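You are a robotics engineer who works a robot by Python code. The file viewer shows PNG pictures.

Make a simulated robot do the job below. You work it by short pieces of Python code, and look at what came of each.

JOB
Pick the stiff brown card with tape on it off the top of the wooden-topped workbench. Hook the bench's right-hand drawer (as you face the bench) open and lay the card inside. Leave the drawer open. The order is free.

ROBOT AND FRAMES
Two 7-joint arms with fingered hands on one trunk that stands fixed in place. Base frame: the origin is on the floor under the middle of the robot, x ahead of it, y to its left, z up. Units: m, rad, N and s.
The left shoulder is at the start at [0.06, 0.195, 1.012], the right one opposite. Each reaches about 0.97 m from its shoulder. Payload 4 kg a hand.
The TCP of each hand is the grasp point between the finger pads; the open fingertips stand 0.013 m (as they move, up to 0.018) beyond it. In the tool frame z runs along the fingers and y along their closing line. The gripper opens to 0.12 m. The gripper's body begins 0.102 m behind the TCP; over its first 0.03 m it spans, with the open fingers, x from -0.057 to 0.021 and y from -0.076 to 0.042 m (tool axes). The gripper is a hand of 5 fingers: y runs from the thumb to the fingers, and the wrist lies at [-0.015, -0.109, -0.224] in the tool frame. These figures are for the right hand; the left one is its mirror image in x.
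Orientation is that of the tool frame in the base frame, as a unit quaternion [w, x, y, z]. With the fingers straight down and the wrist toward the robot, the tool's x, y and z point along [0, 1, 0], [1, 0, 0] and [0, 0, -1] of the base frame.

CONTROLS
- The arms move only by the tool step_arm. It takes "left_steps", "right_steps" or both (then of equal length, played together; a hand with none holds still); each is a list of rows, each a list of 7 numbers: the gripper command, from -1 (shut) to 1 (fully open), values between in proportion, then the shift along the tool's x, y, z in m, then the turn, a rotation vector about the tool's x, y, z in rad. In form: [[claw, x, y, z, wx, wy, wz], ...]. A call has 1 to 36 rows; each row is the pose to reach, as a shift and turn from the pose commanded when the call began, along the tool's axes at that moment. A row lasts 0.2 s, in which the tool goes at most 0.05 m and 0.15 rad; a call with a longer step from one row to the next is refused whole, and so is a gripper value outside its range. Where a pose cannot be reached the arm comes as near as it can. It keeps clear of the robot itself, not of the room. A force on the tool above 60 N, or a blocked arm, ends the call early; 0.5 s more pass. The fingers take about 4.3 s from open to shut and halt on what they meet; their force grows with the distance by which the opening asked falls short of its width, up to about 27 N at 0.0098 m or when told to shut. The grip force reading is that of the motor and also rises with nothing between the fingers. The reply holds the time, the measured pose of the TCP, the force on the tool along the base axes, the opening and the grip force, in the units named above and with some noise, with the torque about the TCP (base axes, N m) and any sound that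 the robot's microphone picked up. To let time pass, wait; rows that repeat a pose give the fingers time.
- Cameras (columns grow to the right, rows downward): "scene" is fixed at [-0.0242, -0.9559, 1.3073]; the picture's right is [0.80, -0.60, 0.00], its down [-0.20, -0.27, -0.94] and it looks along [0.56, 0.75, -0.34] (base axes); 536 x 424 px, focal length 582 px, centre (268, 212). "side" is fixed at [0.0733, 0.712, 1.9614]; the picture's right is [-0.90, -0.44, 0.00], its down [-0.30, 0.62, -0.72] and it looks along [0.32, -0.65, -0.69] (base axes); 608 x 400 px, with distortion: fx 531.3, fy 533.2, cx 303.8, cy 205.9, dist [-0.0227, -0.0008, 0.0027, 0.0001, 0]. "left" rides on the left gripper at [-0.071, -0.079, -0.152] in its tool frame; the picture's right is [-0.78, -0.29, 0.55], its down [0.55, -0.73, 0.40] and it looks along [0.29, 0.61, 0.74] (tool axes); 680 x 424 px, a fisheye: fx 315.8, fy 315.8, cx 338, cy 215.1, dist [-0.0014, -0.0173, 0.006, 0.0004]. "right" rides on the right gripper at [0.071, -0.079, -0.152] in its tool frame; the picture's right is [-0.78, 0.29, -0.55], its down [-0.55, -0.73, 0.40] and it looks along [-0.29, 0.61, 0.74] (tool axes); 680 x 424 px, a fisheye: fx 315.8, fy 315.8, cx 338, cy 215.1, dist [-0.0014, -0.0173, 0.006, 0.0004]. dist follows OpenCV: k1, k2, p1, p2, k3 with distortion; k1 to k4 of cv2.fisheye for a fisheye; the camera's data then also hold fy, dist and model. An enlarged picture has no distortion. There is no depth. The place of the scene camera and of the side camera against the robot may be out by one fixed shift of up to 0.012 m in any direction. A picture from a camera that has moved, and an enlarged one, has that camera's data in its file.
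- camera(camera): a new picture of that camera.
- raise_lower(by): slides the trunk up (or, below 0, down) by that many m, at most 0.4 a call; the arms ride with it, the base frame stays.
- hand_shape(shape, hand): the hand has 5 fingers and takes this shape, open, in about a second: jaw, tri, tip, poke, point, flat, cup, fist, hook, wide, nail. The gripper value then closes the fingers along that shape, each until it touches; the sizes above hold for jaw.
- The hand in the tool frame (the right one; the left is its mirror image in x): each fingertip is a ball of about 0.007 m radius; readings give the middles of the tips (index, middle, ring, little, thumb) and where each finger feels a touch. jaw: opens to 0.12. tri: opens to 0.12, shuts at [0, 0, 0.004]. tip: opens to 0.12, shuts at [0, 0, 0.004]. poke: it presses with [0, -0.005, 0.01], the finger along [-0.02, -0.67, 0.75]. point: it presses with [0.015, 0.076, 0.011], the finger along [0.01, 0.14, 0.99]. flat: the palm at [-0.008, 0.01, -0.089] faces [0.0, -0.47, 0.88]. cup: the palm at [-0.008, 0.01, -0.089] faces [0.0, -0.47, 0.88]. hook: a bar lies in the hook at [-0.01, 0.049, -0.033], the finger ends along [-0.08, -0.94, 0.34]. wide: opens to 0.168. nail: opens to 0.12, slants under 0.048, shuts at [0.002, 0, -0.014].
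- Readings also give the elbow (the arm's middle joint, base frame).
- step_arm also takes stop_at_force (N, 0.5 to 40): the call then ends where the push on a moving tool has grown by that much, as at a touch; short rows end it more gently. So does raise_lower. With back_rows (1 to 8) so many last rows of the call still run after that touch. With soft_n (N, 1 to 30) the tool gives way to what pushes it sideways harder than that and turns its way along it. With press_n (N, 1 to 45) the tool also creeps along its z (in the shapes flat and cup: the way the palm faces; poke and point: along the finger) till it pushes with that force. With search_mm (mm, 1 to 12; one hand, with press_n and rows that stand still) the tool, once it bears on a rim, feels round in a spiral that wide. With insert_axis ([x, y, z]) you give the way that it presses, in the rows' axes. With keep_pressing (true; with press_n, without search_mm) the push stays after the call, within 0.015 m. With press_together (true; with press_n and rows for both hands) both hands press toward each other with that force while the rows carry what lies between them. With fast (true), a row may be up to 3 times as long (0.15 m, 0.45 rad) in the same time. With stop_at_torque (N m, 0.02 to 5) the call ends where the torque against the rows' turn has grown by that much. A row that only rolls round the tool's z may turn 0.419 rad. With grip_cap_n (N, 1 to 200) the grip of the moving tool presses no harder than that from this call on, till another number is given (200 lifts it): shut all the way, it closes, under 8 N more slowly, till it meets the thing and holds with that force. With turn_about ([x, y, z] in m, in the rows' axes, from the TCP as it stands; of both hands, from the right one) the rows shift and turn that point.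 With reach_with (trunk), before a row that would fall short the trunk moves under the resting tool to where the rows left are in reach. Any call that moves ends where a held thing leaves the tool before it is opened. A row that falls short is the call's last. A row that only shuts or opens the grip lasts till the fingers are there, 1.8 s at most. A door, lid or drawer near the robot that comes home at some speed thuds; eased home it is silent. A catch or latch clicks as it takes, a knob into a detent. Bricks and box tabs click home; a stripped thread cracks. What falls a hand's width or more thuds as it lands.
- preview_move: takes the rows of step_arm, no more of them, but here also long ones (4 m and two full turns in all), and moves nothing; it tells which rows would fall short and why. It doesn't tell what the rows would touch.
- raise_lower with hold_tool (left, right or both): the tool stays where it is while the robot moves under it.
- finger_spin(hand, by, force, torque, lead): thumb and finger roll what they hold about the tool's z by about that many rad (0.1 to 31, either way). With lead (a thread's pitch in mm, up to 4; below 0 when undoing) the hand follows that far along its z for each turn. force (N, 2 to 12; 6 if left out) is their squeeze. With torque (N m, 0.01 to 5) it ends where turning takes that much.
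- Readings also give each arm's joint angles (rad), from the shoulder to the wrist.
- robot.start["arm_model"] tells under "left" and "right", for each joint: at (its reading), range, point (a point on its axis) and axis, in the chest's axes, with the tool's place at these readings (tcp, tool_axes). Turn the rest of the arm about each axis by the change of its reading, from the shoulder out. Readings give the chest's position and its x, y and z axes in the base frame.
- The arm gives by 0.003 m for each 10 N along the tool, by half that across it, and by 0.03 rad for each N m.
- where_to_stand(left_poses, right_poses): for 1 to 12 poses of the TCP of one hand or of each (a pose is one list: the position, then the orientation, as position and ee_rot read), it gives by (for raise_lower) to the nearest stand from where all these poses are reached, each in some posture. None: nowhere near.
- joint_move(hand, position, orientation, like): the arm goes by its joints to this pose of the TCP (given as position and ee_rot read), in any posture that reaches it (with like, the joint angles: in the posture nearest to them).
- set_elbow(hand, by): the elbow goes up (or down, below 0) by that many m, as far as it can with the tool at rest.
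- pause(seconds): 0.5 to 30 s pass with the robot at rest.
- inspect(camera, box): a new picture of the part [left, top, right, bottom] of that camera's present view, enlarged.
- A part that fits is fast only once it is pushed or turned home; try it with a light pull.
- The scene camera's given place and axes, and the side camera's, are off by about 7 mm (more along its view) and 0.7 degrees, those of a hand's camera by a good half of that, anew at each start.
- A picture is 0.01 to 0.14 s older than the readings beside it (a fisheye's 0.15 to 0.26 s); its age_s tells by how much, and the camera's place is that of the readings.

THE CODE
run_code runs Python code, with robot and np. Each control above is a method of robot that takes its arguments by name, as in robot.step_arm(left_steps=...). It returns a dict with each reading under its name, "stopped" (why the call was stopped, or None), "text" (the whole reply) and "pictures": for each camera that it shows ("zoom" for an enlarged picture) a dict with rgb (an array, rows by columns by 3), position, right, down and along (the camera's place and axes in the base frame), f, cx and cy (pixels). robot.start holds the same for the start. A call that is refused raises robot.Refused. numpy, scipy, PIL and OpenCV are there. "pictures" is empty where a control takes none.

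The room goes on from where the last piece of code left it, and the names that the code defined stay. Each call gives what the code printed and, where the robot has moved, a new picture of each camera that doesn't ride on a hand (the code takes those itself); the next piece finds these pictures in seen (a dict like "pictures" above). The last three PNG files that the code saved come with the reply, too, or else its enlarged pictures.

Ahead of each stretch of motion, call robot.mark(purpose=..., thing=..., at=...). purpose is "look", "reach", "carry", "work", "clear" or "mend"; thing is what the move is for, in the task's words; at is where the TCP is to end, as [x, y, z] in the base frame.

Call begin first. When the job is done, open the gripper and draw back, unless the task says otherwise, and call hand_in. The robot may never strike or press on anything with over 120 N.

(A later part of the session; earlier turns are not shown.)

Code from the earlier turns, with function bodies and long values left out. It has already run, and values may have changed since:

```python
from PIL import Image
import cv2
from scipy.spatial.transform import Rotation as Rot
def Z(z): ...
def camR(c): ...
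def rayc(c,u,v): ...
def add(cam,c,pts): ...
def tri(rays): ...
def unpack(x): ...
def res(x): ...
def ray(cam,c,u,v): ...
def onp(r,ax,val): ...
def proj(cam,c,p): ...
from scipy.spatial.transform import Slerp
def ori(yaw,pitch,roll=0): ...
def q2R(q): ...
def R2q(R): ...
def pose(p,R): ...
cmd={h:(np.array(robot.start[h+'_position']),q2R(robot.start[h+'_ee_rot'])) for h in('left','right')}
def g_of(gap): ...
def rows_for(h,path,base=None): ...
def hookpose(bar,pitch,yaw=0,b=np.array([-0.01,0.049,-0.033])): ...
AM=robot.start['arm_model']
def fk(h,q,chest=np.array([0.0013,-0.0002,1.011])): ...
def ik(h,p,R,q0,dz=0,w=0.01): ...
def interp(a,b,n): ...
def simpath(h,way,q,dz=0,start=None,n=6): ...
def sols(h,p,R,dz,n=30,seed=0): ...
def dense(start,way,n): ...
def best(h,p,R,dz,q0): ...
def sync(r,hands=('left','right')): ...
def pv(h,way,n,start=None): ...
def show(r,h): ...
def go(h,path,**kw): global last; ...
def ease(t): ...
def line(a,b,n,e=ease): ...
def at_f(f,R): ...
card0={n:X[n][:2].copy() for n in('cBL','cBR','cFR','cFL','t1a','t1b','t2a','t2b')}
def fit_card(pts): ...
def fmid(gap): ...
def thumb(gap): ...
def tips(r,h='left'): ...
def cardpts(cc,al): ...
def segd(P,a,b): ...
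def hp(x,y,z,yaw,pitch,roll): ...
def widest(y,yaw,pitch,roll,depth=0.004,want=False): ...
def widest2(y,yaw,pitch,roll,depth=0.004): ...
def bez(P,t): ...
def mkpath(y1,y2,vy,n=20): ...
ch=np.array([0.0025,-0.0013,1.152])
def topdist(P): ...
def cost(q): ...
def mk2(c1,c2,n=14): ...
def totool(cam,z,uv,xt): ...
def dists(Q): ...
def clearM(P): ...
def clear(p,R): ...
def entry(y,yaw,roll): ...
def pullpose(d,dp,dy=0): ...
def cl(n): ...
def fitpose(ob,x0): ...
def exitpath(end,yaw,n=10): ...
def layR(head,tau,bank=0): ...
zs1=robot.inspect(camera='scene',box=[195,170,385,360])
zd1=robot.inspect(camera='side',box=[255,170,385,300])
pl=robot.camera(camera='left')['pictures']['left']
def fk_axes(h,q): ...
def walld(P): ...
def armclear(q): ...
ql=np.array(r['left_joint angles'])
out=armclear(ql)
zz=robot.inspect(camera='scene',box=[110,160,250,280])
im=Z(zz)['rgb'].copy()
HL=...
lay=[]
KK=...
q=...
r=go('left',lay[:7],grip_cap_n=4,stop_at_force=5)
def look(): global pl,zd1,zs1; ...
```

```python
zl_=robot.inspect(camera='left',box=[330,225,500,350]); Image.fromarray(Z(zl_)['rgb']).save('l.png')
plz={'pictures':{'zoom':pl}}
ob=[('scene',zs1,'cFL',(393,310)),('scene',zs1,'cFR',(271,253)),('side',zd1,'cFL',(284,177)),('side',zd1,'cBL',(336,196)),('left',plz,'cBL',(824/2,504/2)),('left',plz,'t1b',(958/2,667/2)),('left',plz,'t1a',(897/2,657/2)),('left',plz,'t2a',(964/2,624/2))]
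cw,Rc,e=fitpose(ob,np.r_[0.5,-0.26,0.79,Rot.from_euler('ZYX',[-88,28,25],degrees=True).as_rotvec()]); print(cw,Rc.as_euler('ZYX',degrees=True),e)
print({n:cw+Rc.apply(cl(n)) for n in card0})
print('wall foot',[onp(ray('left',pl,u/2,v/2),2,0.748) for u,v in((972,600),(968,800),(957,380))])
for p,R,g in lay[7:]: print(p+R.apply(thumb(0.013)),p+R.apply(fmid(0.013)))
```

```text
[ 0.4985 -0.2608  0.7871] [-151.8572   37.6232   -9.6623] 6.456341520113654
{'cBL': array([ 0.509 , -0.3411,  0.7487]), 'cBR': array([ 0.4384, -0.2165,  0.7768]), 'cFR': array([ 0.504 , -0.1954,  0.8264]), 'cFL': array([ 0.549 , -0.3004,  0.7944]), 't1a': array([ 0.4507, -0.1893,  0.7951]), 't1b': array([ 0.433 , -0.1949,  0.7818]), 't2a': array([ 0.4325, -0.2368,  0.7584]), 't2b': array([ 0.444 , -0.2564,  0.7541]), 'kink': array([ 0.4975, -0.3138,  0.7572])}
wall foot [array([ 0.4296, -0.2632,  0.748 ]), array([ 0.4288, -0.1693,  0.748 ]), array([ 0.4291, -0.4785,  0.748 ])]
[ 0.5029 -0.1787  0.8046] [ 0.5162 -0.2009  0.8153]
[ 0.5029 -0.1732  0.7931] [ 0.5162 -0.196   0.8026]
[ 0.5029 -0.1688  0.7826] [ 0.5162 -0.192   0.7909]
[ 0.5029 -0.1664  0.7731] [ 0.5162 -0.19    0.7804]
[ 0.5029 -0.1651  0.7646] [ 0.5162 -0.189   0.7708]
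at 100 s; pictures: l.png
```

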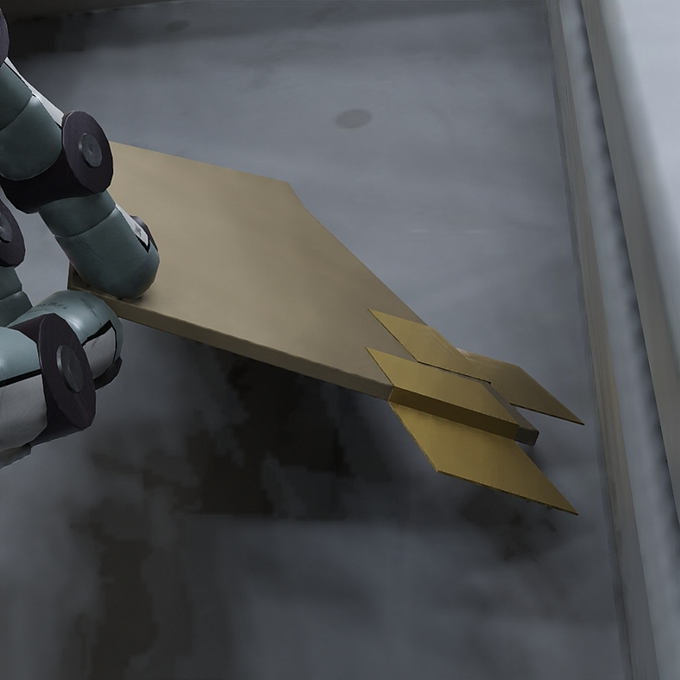

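```python
ql=np.array(r['left_joint angles']); sync(r,('left',)); p0,R0=cmd['left']
HL=np.array([(-0.01,0.031,-0.088),(0.009,0.037,-0.087),(0.028,0.033,-0.091),(0.046,0.026,-0.098),(0.009,0.047,-0.033),(-0.009,0.042,-0.037),(0.028,0.022,-0.038),(0.046,0.018,-0.052),(0.045,0.0,-0.12),(0.04,-0.03,-0.14)])
tgt=np.array([0.522,-0.173,0.767])
wdir=np.array([0.015,-0.109,-0.224]); wdir/=np.linalg.norm(wdir)
cands=[]
for head in (-88,):
  for lean in (0,4,8):
    for rl in (0,10,20,30,40):
      for sg in (1,-1):
        R=Rot.from_euler('y',-lean,degrees=True)*layR(head,86,31)*Rot.from_rotvec(wdir*np.radians(rl*sg)); p=tgt-R.apply(thumb(0.013)); q=ql.copy()
        for p_,R_,g in interp((p0,R0,0),(p,R,0),4): q,e,er,pp=ik('left',p_,R_,q,0.141)
        ac=armclear(q); ht=topdist(p+R.apply(HL))-0.012
        if ht>0.004: print(lean,rl*sg,p,pp[5].round(3),[float(a) for a in ac[1:4]],'hand-top %.3f'%ht,'cam %.3f'%(walld((p+R.apply([-0.071,-0.079,-0.152]))[None])-0.018),'ytool',R.apply([0,1,0]).round(2),'turn %.0f'%np.degrees((R*R0.inv()).magnitude()))
```

```text
0 -20 [ 0.5243 -0.1849  0.7758] [ 0.522 -0.001  0.944] [0.023, 0.017, 0.04] hand-top 0.012 cam 0.021 ytool [ 0.16 -0.92  0.36] turn 24
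0 30 [ 0.5346 -0.1802  0.7707] [0.532 0.004 0.939] [0.027, 0.023, 0.026] hand-top 0.008 cam 0.078 ytool [ 0.78 -0.62  0.05] turn 32
0 -30 [ 0.5217 -0.1851  0.7759] [ 0.519 -0.001  0.944] [0.021, 0.015, 0.042] hand-top 0.026 cam 0.010 ytool [ 0.   -0.93  0.37] turn 33
0 40 [ 0.5357 -0.1786  0.7691] [0.533 0.005 0.937] [0.027, 0.023, 0.023] hand-top 0.012 cam 0.090 ytool [ 0.85 -0.52 -0.06] turn 42
0 -40 [ 0.5192 -0.1849  0.7757] [ 0.516 -0.001  0.944] [0.02, 0.013, 0.045] hand-top 0.040 cam 0.002 ytool [-0.15 -0.92  0.36] turn 42
4 -10 [ 0.5262 -0.1845  0.7757] [ 0.512 -0.001  0.943] [0.015, 0.011, 0.045] hand-top 0.007 cam 0.023 ytool [ 0.29 -0.89  0.35] turn 19
4 -20 [ 0.5237 -0.1849  0.7759] [ 0.509 -0.001  0.943] [0.013, 0.009, 0.048] hand-top 0.020 cam 0.012 ytool [ 0.13 -0.92  0.37] turn 27
4 30 [ 0.5343 -0.1802  0.7716] [0.52  0.004 0.939] [0.018, 0.015, 0.033] hand-top 0.007 cam 0.069 ytool [ 0.78 -0.62  0.1 ] turn 29
4 -30 [ 0.5211 -0.1851  0.7759] [ 0.507 -0.001  0.943] [0.012, 0.007, 0.05] hand-top 0.034 cam 0.002 ytool [-0.02 -0.93  0.37] turn 36
4 40 [ 0.5356 -0.1786  0.77  ] [0.521 0.005 0.937] [0.018, 0.015, 0.031] hand-top 0.011 cam 0.081 ytool [ 0.85 -0.52  0.  ] turn 39
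4 -40 [ 0.5186 -0.1849  0.7755] [ 0.504 -0.001  0.943] [0.011, 0.006, 0.053] hand-top 0.043 cam -0.007 ytool [-0.18 -0.92  0.35] turn 45
8 -10 [ 0.5256 -0.1845  0.7759] [ 0.5   -0.001  0.942] [0.006, 0.001, 0.053] hand-top 0.015 cam 0.015 ytool [ 0.26 -0.89  0.37] turn 22
8 -20 [ 0.523  -0.1849  0.776 ] [ 0.497 -0.001  0.942] [0.005, 0.0, 0.056] hand-top 0.028 cam 0.004 ytool [ 0.11 -0.92  0.38] turn 30
8 30 [ 0.534  -0.1802  0.7725] [0.508 0.004 0.938] [0.01, 0.006, 0.042] hand-top 0.005 cam 0.060 ytool [ 0.77 -0.62  0.15] turn 27
8 -30 [ 0.5205 -0.1851  0.7758] [ 0.494 -0.001  0.942] [0.003, 0.0, 0.059] hand-top 0.039 cam -0.006 ytool [-0.05 -0.93  0.37] turn 39
8 40 [ 0.5353 -0.1786  0.771 ] [0.51  0.005 0.937] [0.01, 0.006, 0.04] hand-top 0.011 cam 0.072 ytool [ 0.85 -0.52  0.06] turn 36
8 -40 [ 0.518  -0.1849  0.7752] [ 0.492 -0.001  0.941] [0.002, 0.0, 0.061] hand-top 0.047 cam -0.016 ytool [-0.2  -0.92  0.33] turn 49
at 100 s; pictures: none, as the robot has not moved
```

```python
R1=layR(-88,86,31)*Rot.from_rotvec(wdir*np.radians(-21)); sl=Slerp([0,1],Rot.concatenate([R0,R1]))
th0=np.array(r['left_fingertips'][4]); t0=p0+R0.apply(th0)
n=10; down=[]; q=ql.copy()
for i in range(1,n+1):
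    u=ease(i/n); k=min(1,max(0,(i-1)/4)); tht=th0*(1-k)+thumb(0.013)*k
    tp=bez([t0,[0.520,-0.177,0.80],tgt],u); R=sl(u); p=tp-R.apply(tht); down.append((p,R,g_of(0.013)))
    q,e,er,pp=ik('left',p,R,q,0.141)
    print(p,[float(a) for a in armclear(q)[1:4]],'hand-top %.3f'%(topdist(p+R.apply(HL))-0.012),'cam %.3f'%(walld((p+R.apply([-0.071,-0.079,-0.152]))[None])-0.018))
assert min(topdist(p+R.apply(HL))-0.012 for p,R,g in down)>0.004
robot.mark(purpose='carry',thing='stiff brown card with tape on it',at=[float(a) for a in down[-1][0]])
r=go('left',down,stop_at_force=5); tips(r)
look()
```

```text
[ 0.5099 -0.1911  0.8252] [0.016, 0.01, 0.051] hand-top 0.010 cam 0.061
[ 0.5128 -0.1915  0.8232] [0.019, 0.014, 0.05] hand-top 0.008 cam 0.060
[ 0.5162 -0.1911  0.8192] [0.023, 0.018, 0.049] hand-top 0.006 cam 0.057
[ 0.5193 -0.1906  0.8137] [0.026, 0.022, 0.049] hand-top 0.005 cam 0.053
[ 0.5219 -0.1906  0.807 ] [0.028, 0.024, 0.048] hand-top 0.005 cam 0.047
[ 0.5231 -0.1883  0.7984] [0.028, 0.023, 0.046] hand-top 0.007 cam 0.040
[ 0.5238 -0.1867  0.79  ] [0.026, 0.022, 0.044] hand-top 0.009 cam 0.033
[ 0.524  -0.1857  0.7828] [0.025, 0.019, 0.042] hand-top 0.011 cam 0.026
[ 0.5241 -0.1851  0.7777] [0.023, 0.018, 0.041] hand-top 0.013 cam 0.021
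[ 0.524  -0.185   0.7758] [0.023, 0.017, 0.04] hand-top 0.014 cam 0.020
stopped: None
time_s: 103.1
left_position: [0.5254, -0.1848, 0.7758]
left_ee_rot: [0.186, 0.98, 0.068, -0.009]
left_wrist_force: [-0.4, 0.9, 0.8]
left_ft_torque: [-0.09, -0.01, 0.01]
left_finger_gap: 0.0132
left_finger_force: 0.2
left_shape: tri
left_fingertips: [[-0.0095, 0.014, 0.0038], [0.0092, 0.013, 0.0051], [0.0242, -0.0097, -0.0662], [0.0381, -0.0109, -0.0731], [0.0013, -0.0161, 0.0034]]
left_touch: [[-0.0085, 0.0135, 0.0116], -, -, -, [-0.0022, -0.0102, 0.0025]]
left_joint angles: [-1.077, 1.792, -0.955, 1.751, -0.698, -1.515, 0.702]
left_elbow: [0.2484, -0.1061, 1.1646]
left joints allow a turn about the tool's z of: [2.793, -4.189]
trunk travel left (down, up): [-0.574, 0.016]
chest position: [0.0005, -0.0018, 1.157]
tips [array([ 0.5179, -0.2003,  0.7778]), array([ 0.5363, -0.1975,  0.7754]), array([ 0.5475, -0.1485,  0.8328]), array([ 0.5611, -0.1431,  0.8382]), array([ 0.5245, -0.171 ,  0.7667])] 
touch [array([ 0.5189, -0.2026,  0.7703]), array([ 0.5218, -0.1766,  0.7699])]
at 103 s; pictures: scene, side, s.png, d.png, l.png
```

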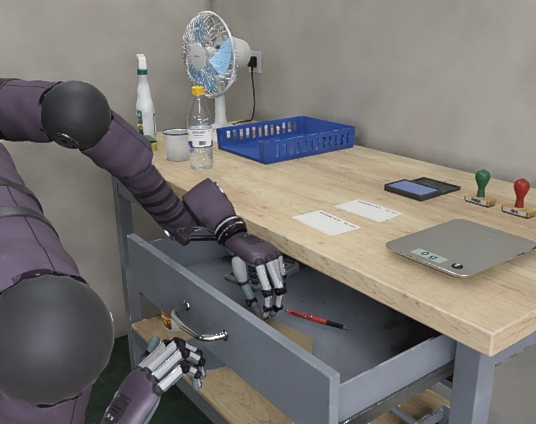

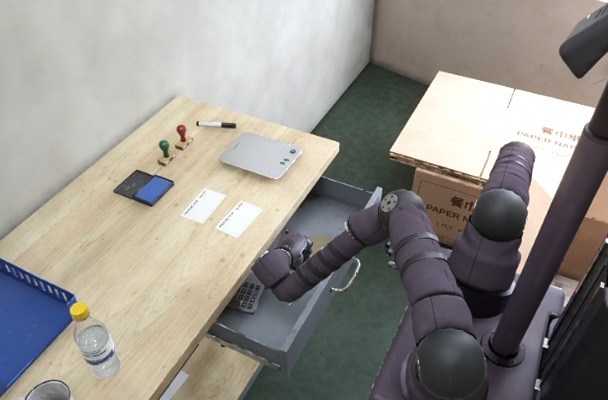

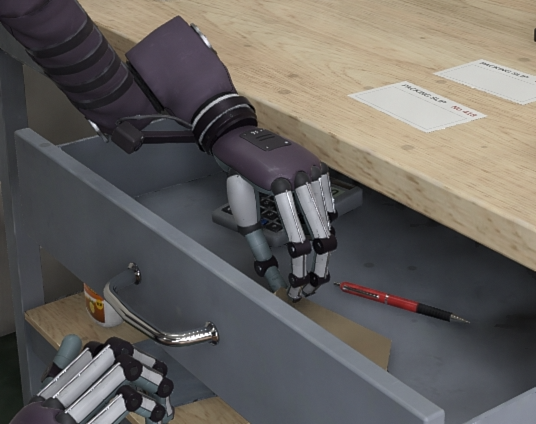

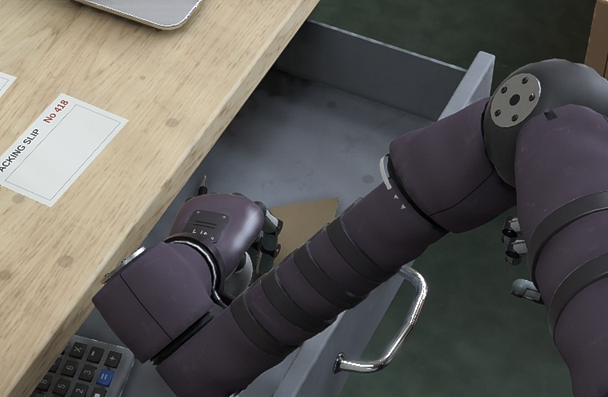

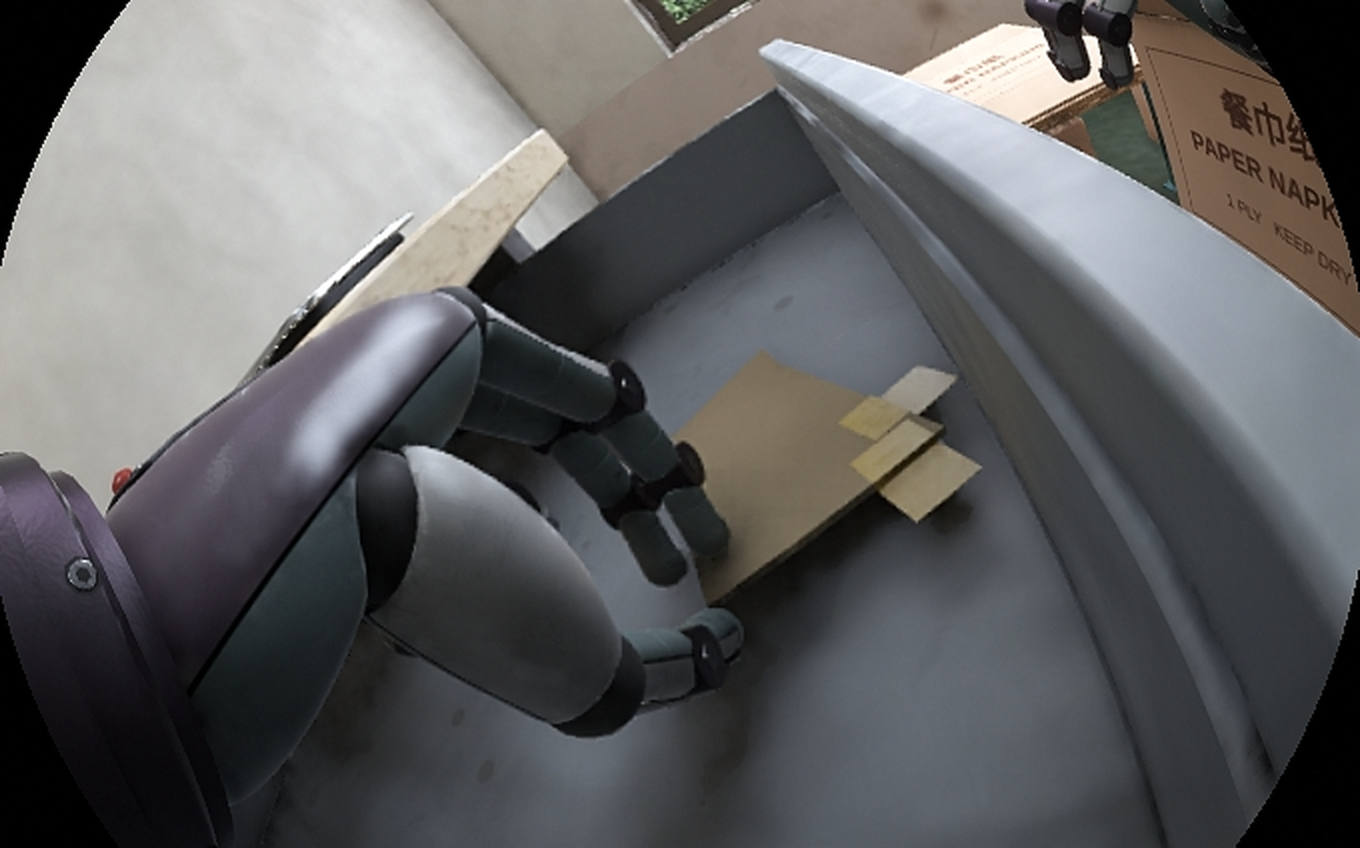

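```python
p0,R0=cmd['left']
robot.mark(purpose='clear',thing='stiff brown card with tape on it',at=[0.50,-0.05,1.0])
path=[]
for gp in (0.017,0.021,0.025):
    path.append((p0+R0.apply([0,-(gp-0.013)/2,0]),R0,g_of(gp)))
r=go('left',path); tips(r)
look()
```

```text
stopped: None
time_s: 104.2
left_position: [0.5247, -0.1821, 0.774]
left_ee_rot: [0.185, 0.98, 0.067, -0.009]
left_wrist_force: [0.4, 0.0, -1.0]
left_ft_torque: [0.01, 0.0, -0.02]
left_finger_gap: 0.0226
left_finger_force: 0.0
left_shape: tri
left_fingertips: [[-0.0075, 0.0197, 0.0042], [0.0088, 0.0185, 0.0048], [0.0242, -0.0097, -0.0662], [0.0381, -0.0109, -0.0731], [0.0001, -0.0203, 0.004]]
left_joint angles: [-1.072, 1.794, -0.955, 1.759, -0.698, -1.522, 0.691]
left_elbow: [0.2482, -0.101, 1.1605]
left joints allow a turn about the tool's z of: [2.793, -4.189]
trunk travel left (down, up): [-0.579, 0.011]
chest position: [0.0005, -0.0019, 1.157]
tips [array([ 0.52  , -0.2028,  0.7775]), array([ 0.5359, -0.1998,  0.7758]), array([ 0.5469, -0.1459,  0.8311]), array([ 0.5605, -0.1405,  0.8365]), array([ 0.5221, -0.1648,  0.7629])] 
touch []
at 104 s; pictures: scene, side, s.png, d.png, l.png
```

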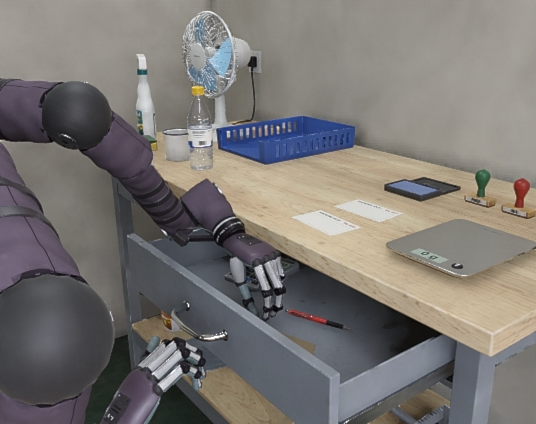

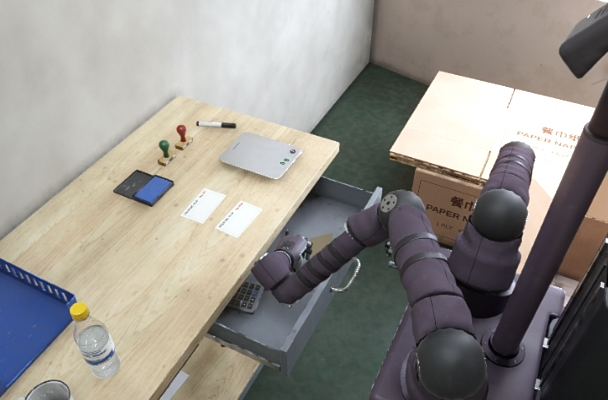

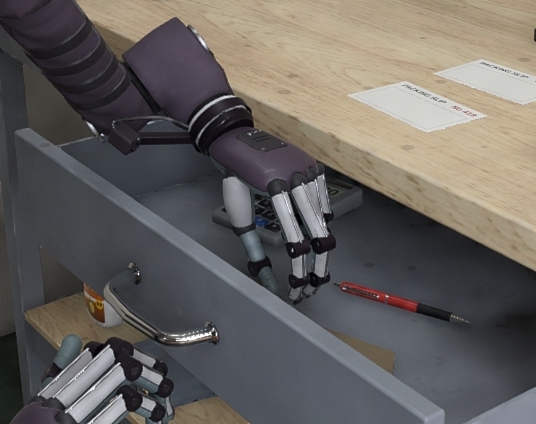

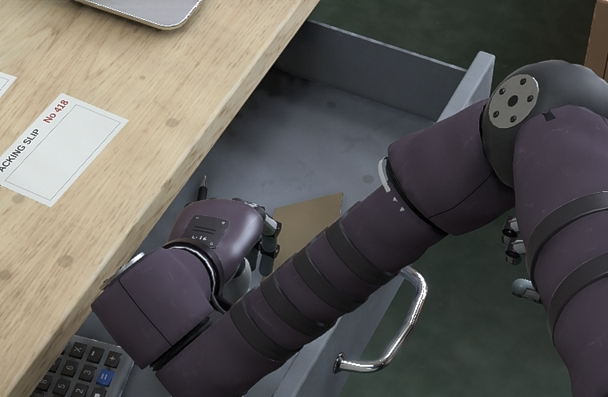

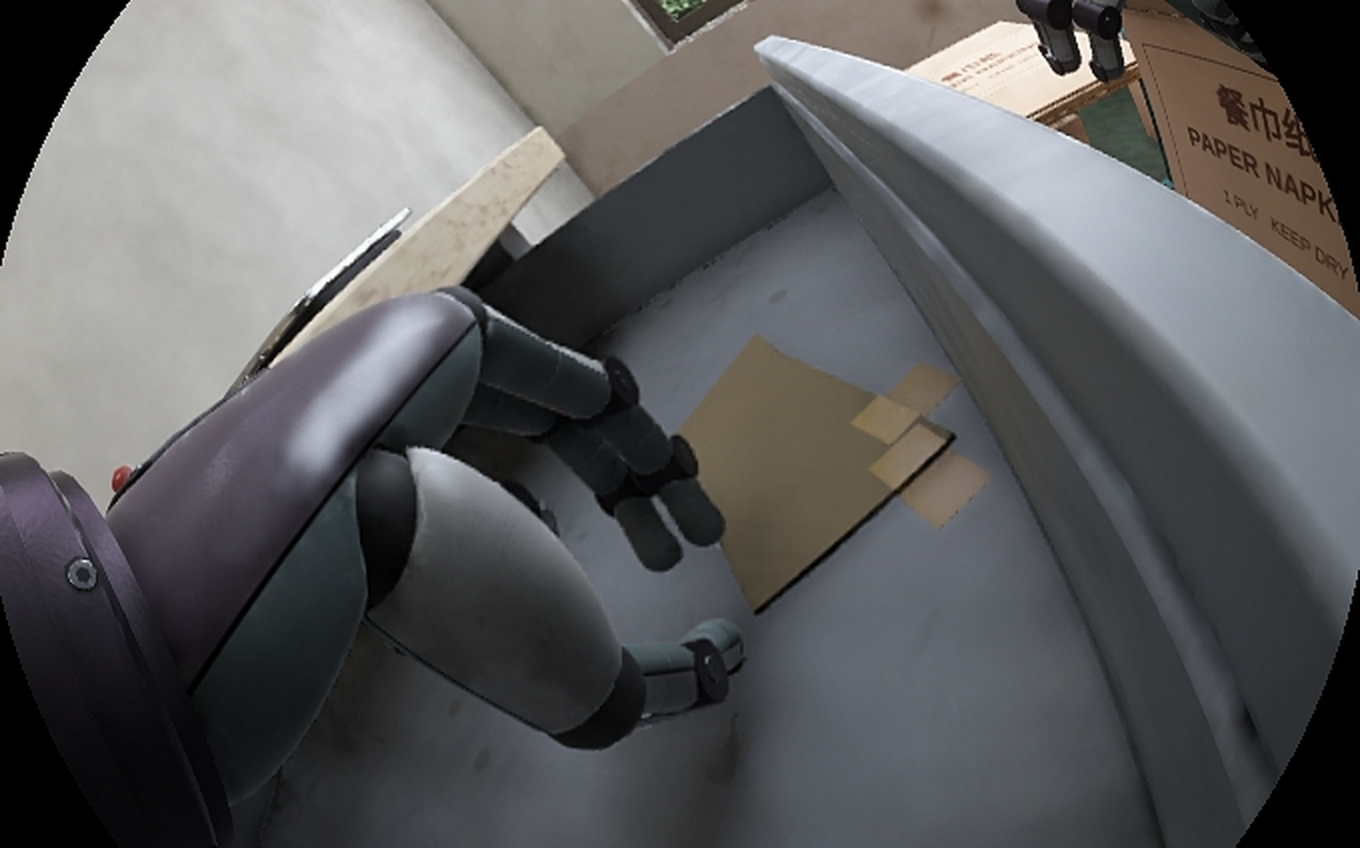

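```python
p0,R0=cmd['left']; n=17; up=[]; q=np.array(r['left_joint angles'])
end=np.array([0.52,-0.06,1.02])
for i in range(1,n+1):
    t=i/n; u=0.25*t+0.75*ease(t)
    p=bez([p0,p0+[-0.012,0.005,0.15],end],u); up.append((p,R0,g_of(0.025+0.095*t)))
print([round(float(topdist(p+R.apply(HL))-0.012),3) for p,R,g in up])
t=robot.preview_move(left_steps=rows_for('left',up))['text'].split('\n')[0]; print(t); assert t.startswith('every')
robot.mark(purpose='clear',thing='stiff brown card with tape on it',at=[float(a) for a in end])
r=go('left',up,grip_cap_n=200); tips(r)
zs1=robot.inspect(camera='scene',box=[120,170,470,424])
zd1=robot.inspect(camera='side',box=[200,160,400,380])
zl_=robot.inspect(camera='left',box=[280,180,520,400])
```

```text
[0.015, 0.016, 0.017, 0.019, 0.02, 0.023, 0.035, 0.051, 0.069, 0.084, 0.099, 0.114, 0.126, 0.137, 0.146, 0.153, 0.157]
every row is in reach
stopped: None
time_s: 108.0
left_position: [0.5196, -0.0621, 1.0213]
left_ee_rot: [0.185, 0.98, 0.067, -0.009]
left_wrist_force: [0.2, 0.0, 0.4]
left_ft_torque: [0.02, 0.01, 0.04]
left_finger_gap: 0.1173
left_finger_force: 0.0
left_shape: tri
left_fingertips: [[-0.009, 0.0666, 0.0049], [0.0091, 0.0668, 0.005], [0.0242, -0.0097, -0.0662], [0.0381, -0.0109, -0.0731], [-0.0003, -0.0675, 0.0009]]
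left_joint angles: [-1.143, 1.25, -1.326, 2.129, -1.262, -1.691, 0.728]
left_elbow: [0.232, -0.0443, 1.3513]
left joints allow a turn about the tool's z of: [4.712, -1.745]
trunk travel left (down, up): [-0.579, 0.011]
chest position: [0.0005, -0.0014, 1.1568]
tips [array([ 0.5197, -0.1265,  1.0412]), array([ 0.5377, -0.1244,  1.0404]), array([ 0.5418, -0.0259,  1.0784]), array([ 0.5554, -0.0205,  1.0838]), array([ 0.5102, -0.0002,  0.9961])] 
touch []
at 108 s; pictures: scene, side, 282_zoom.png, 283_zoom.png, 284_zoom.png
```

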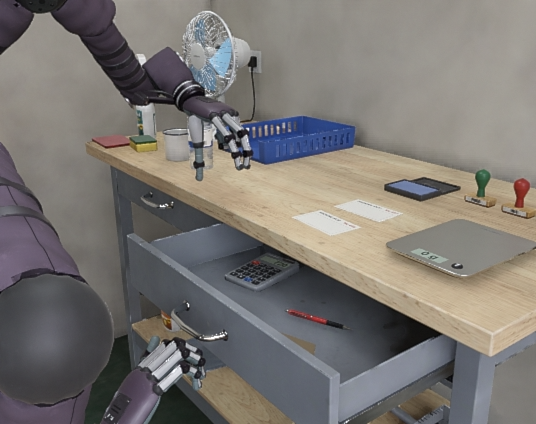

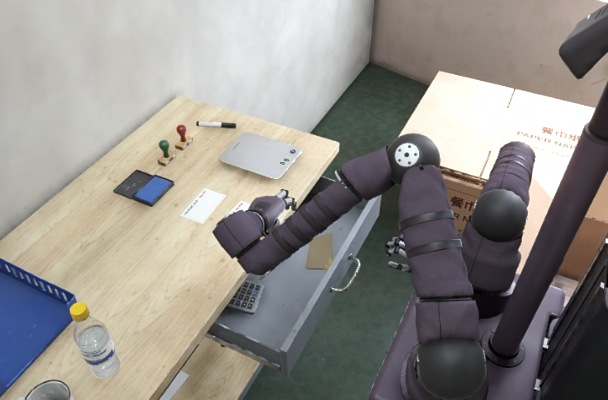

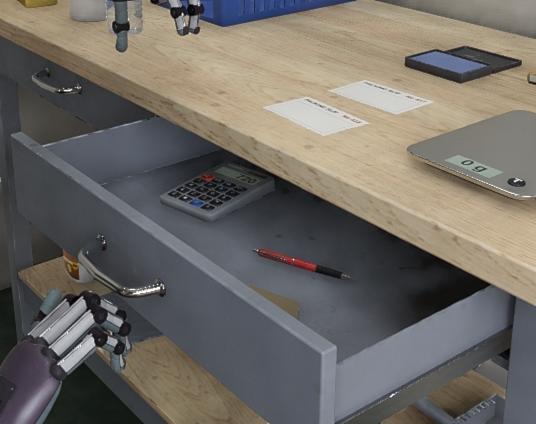

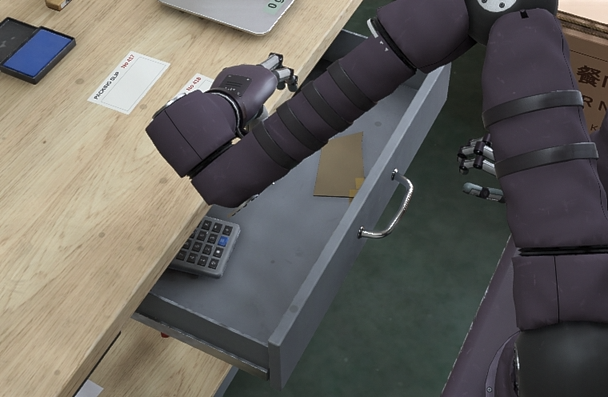

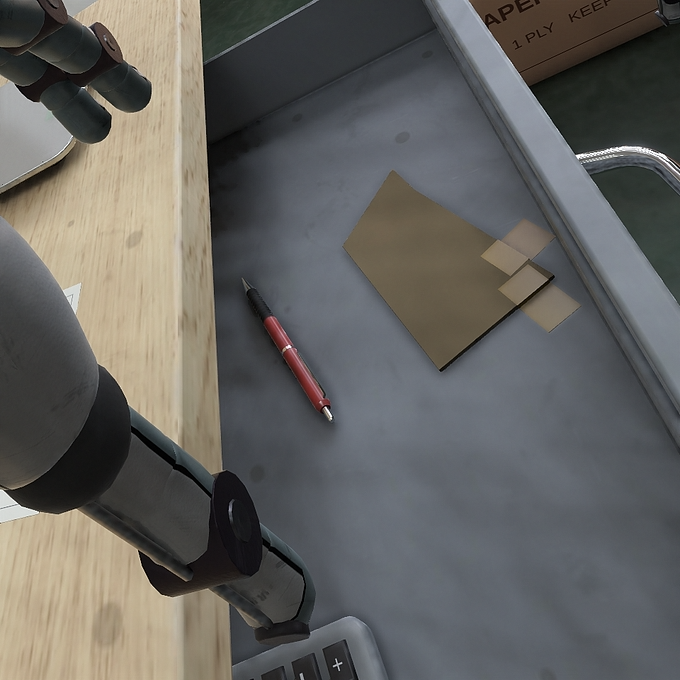

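Request:
hand_in()

```text
Handed in.
```

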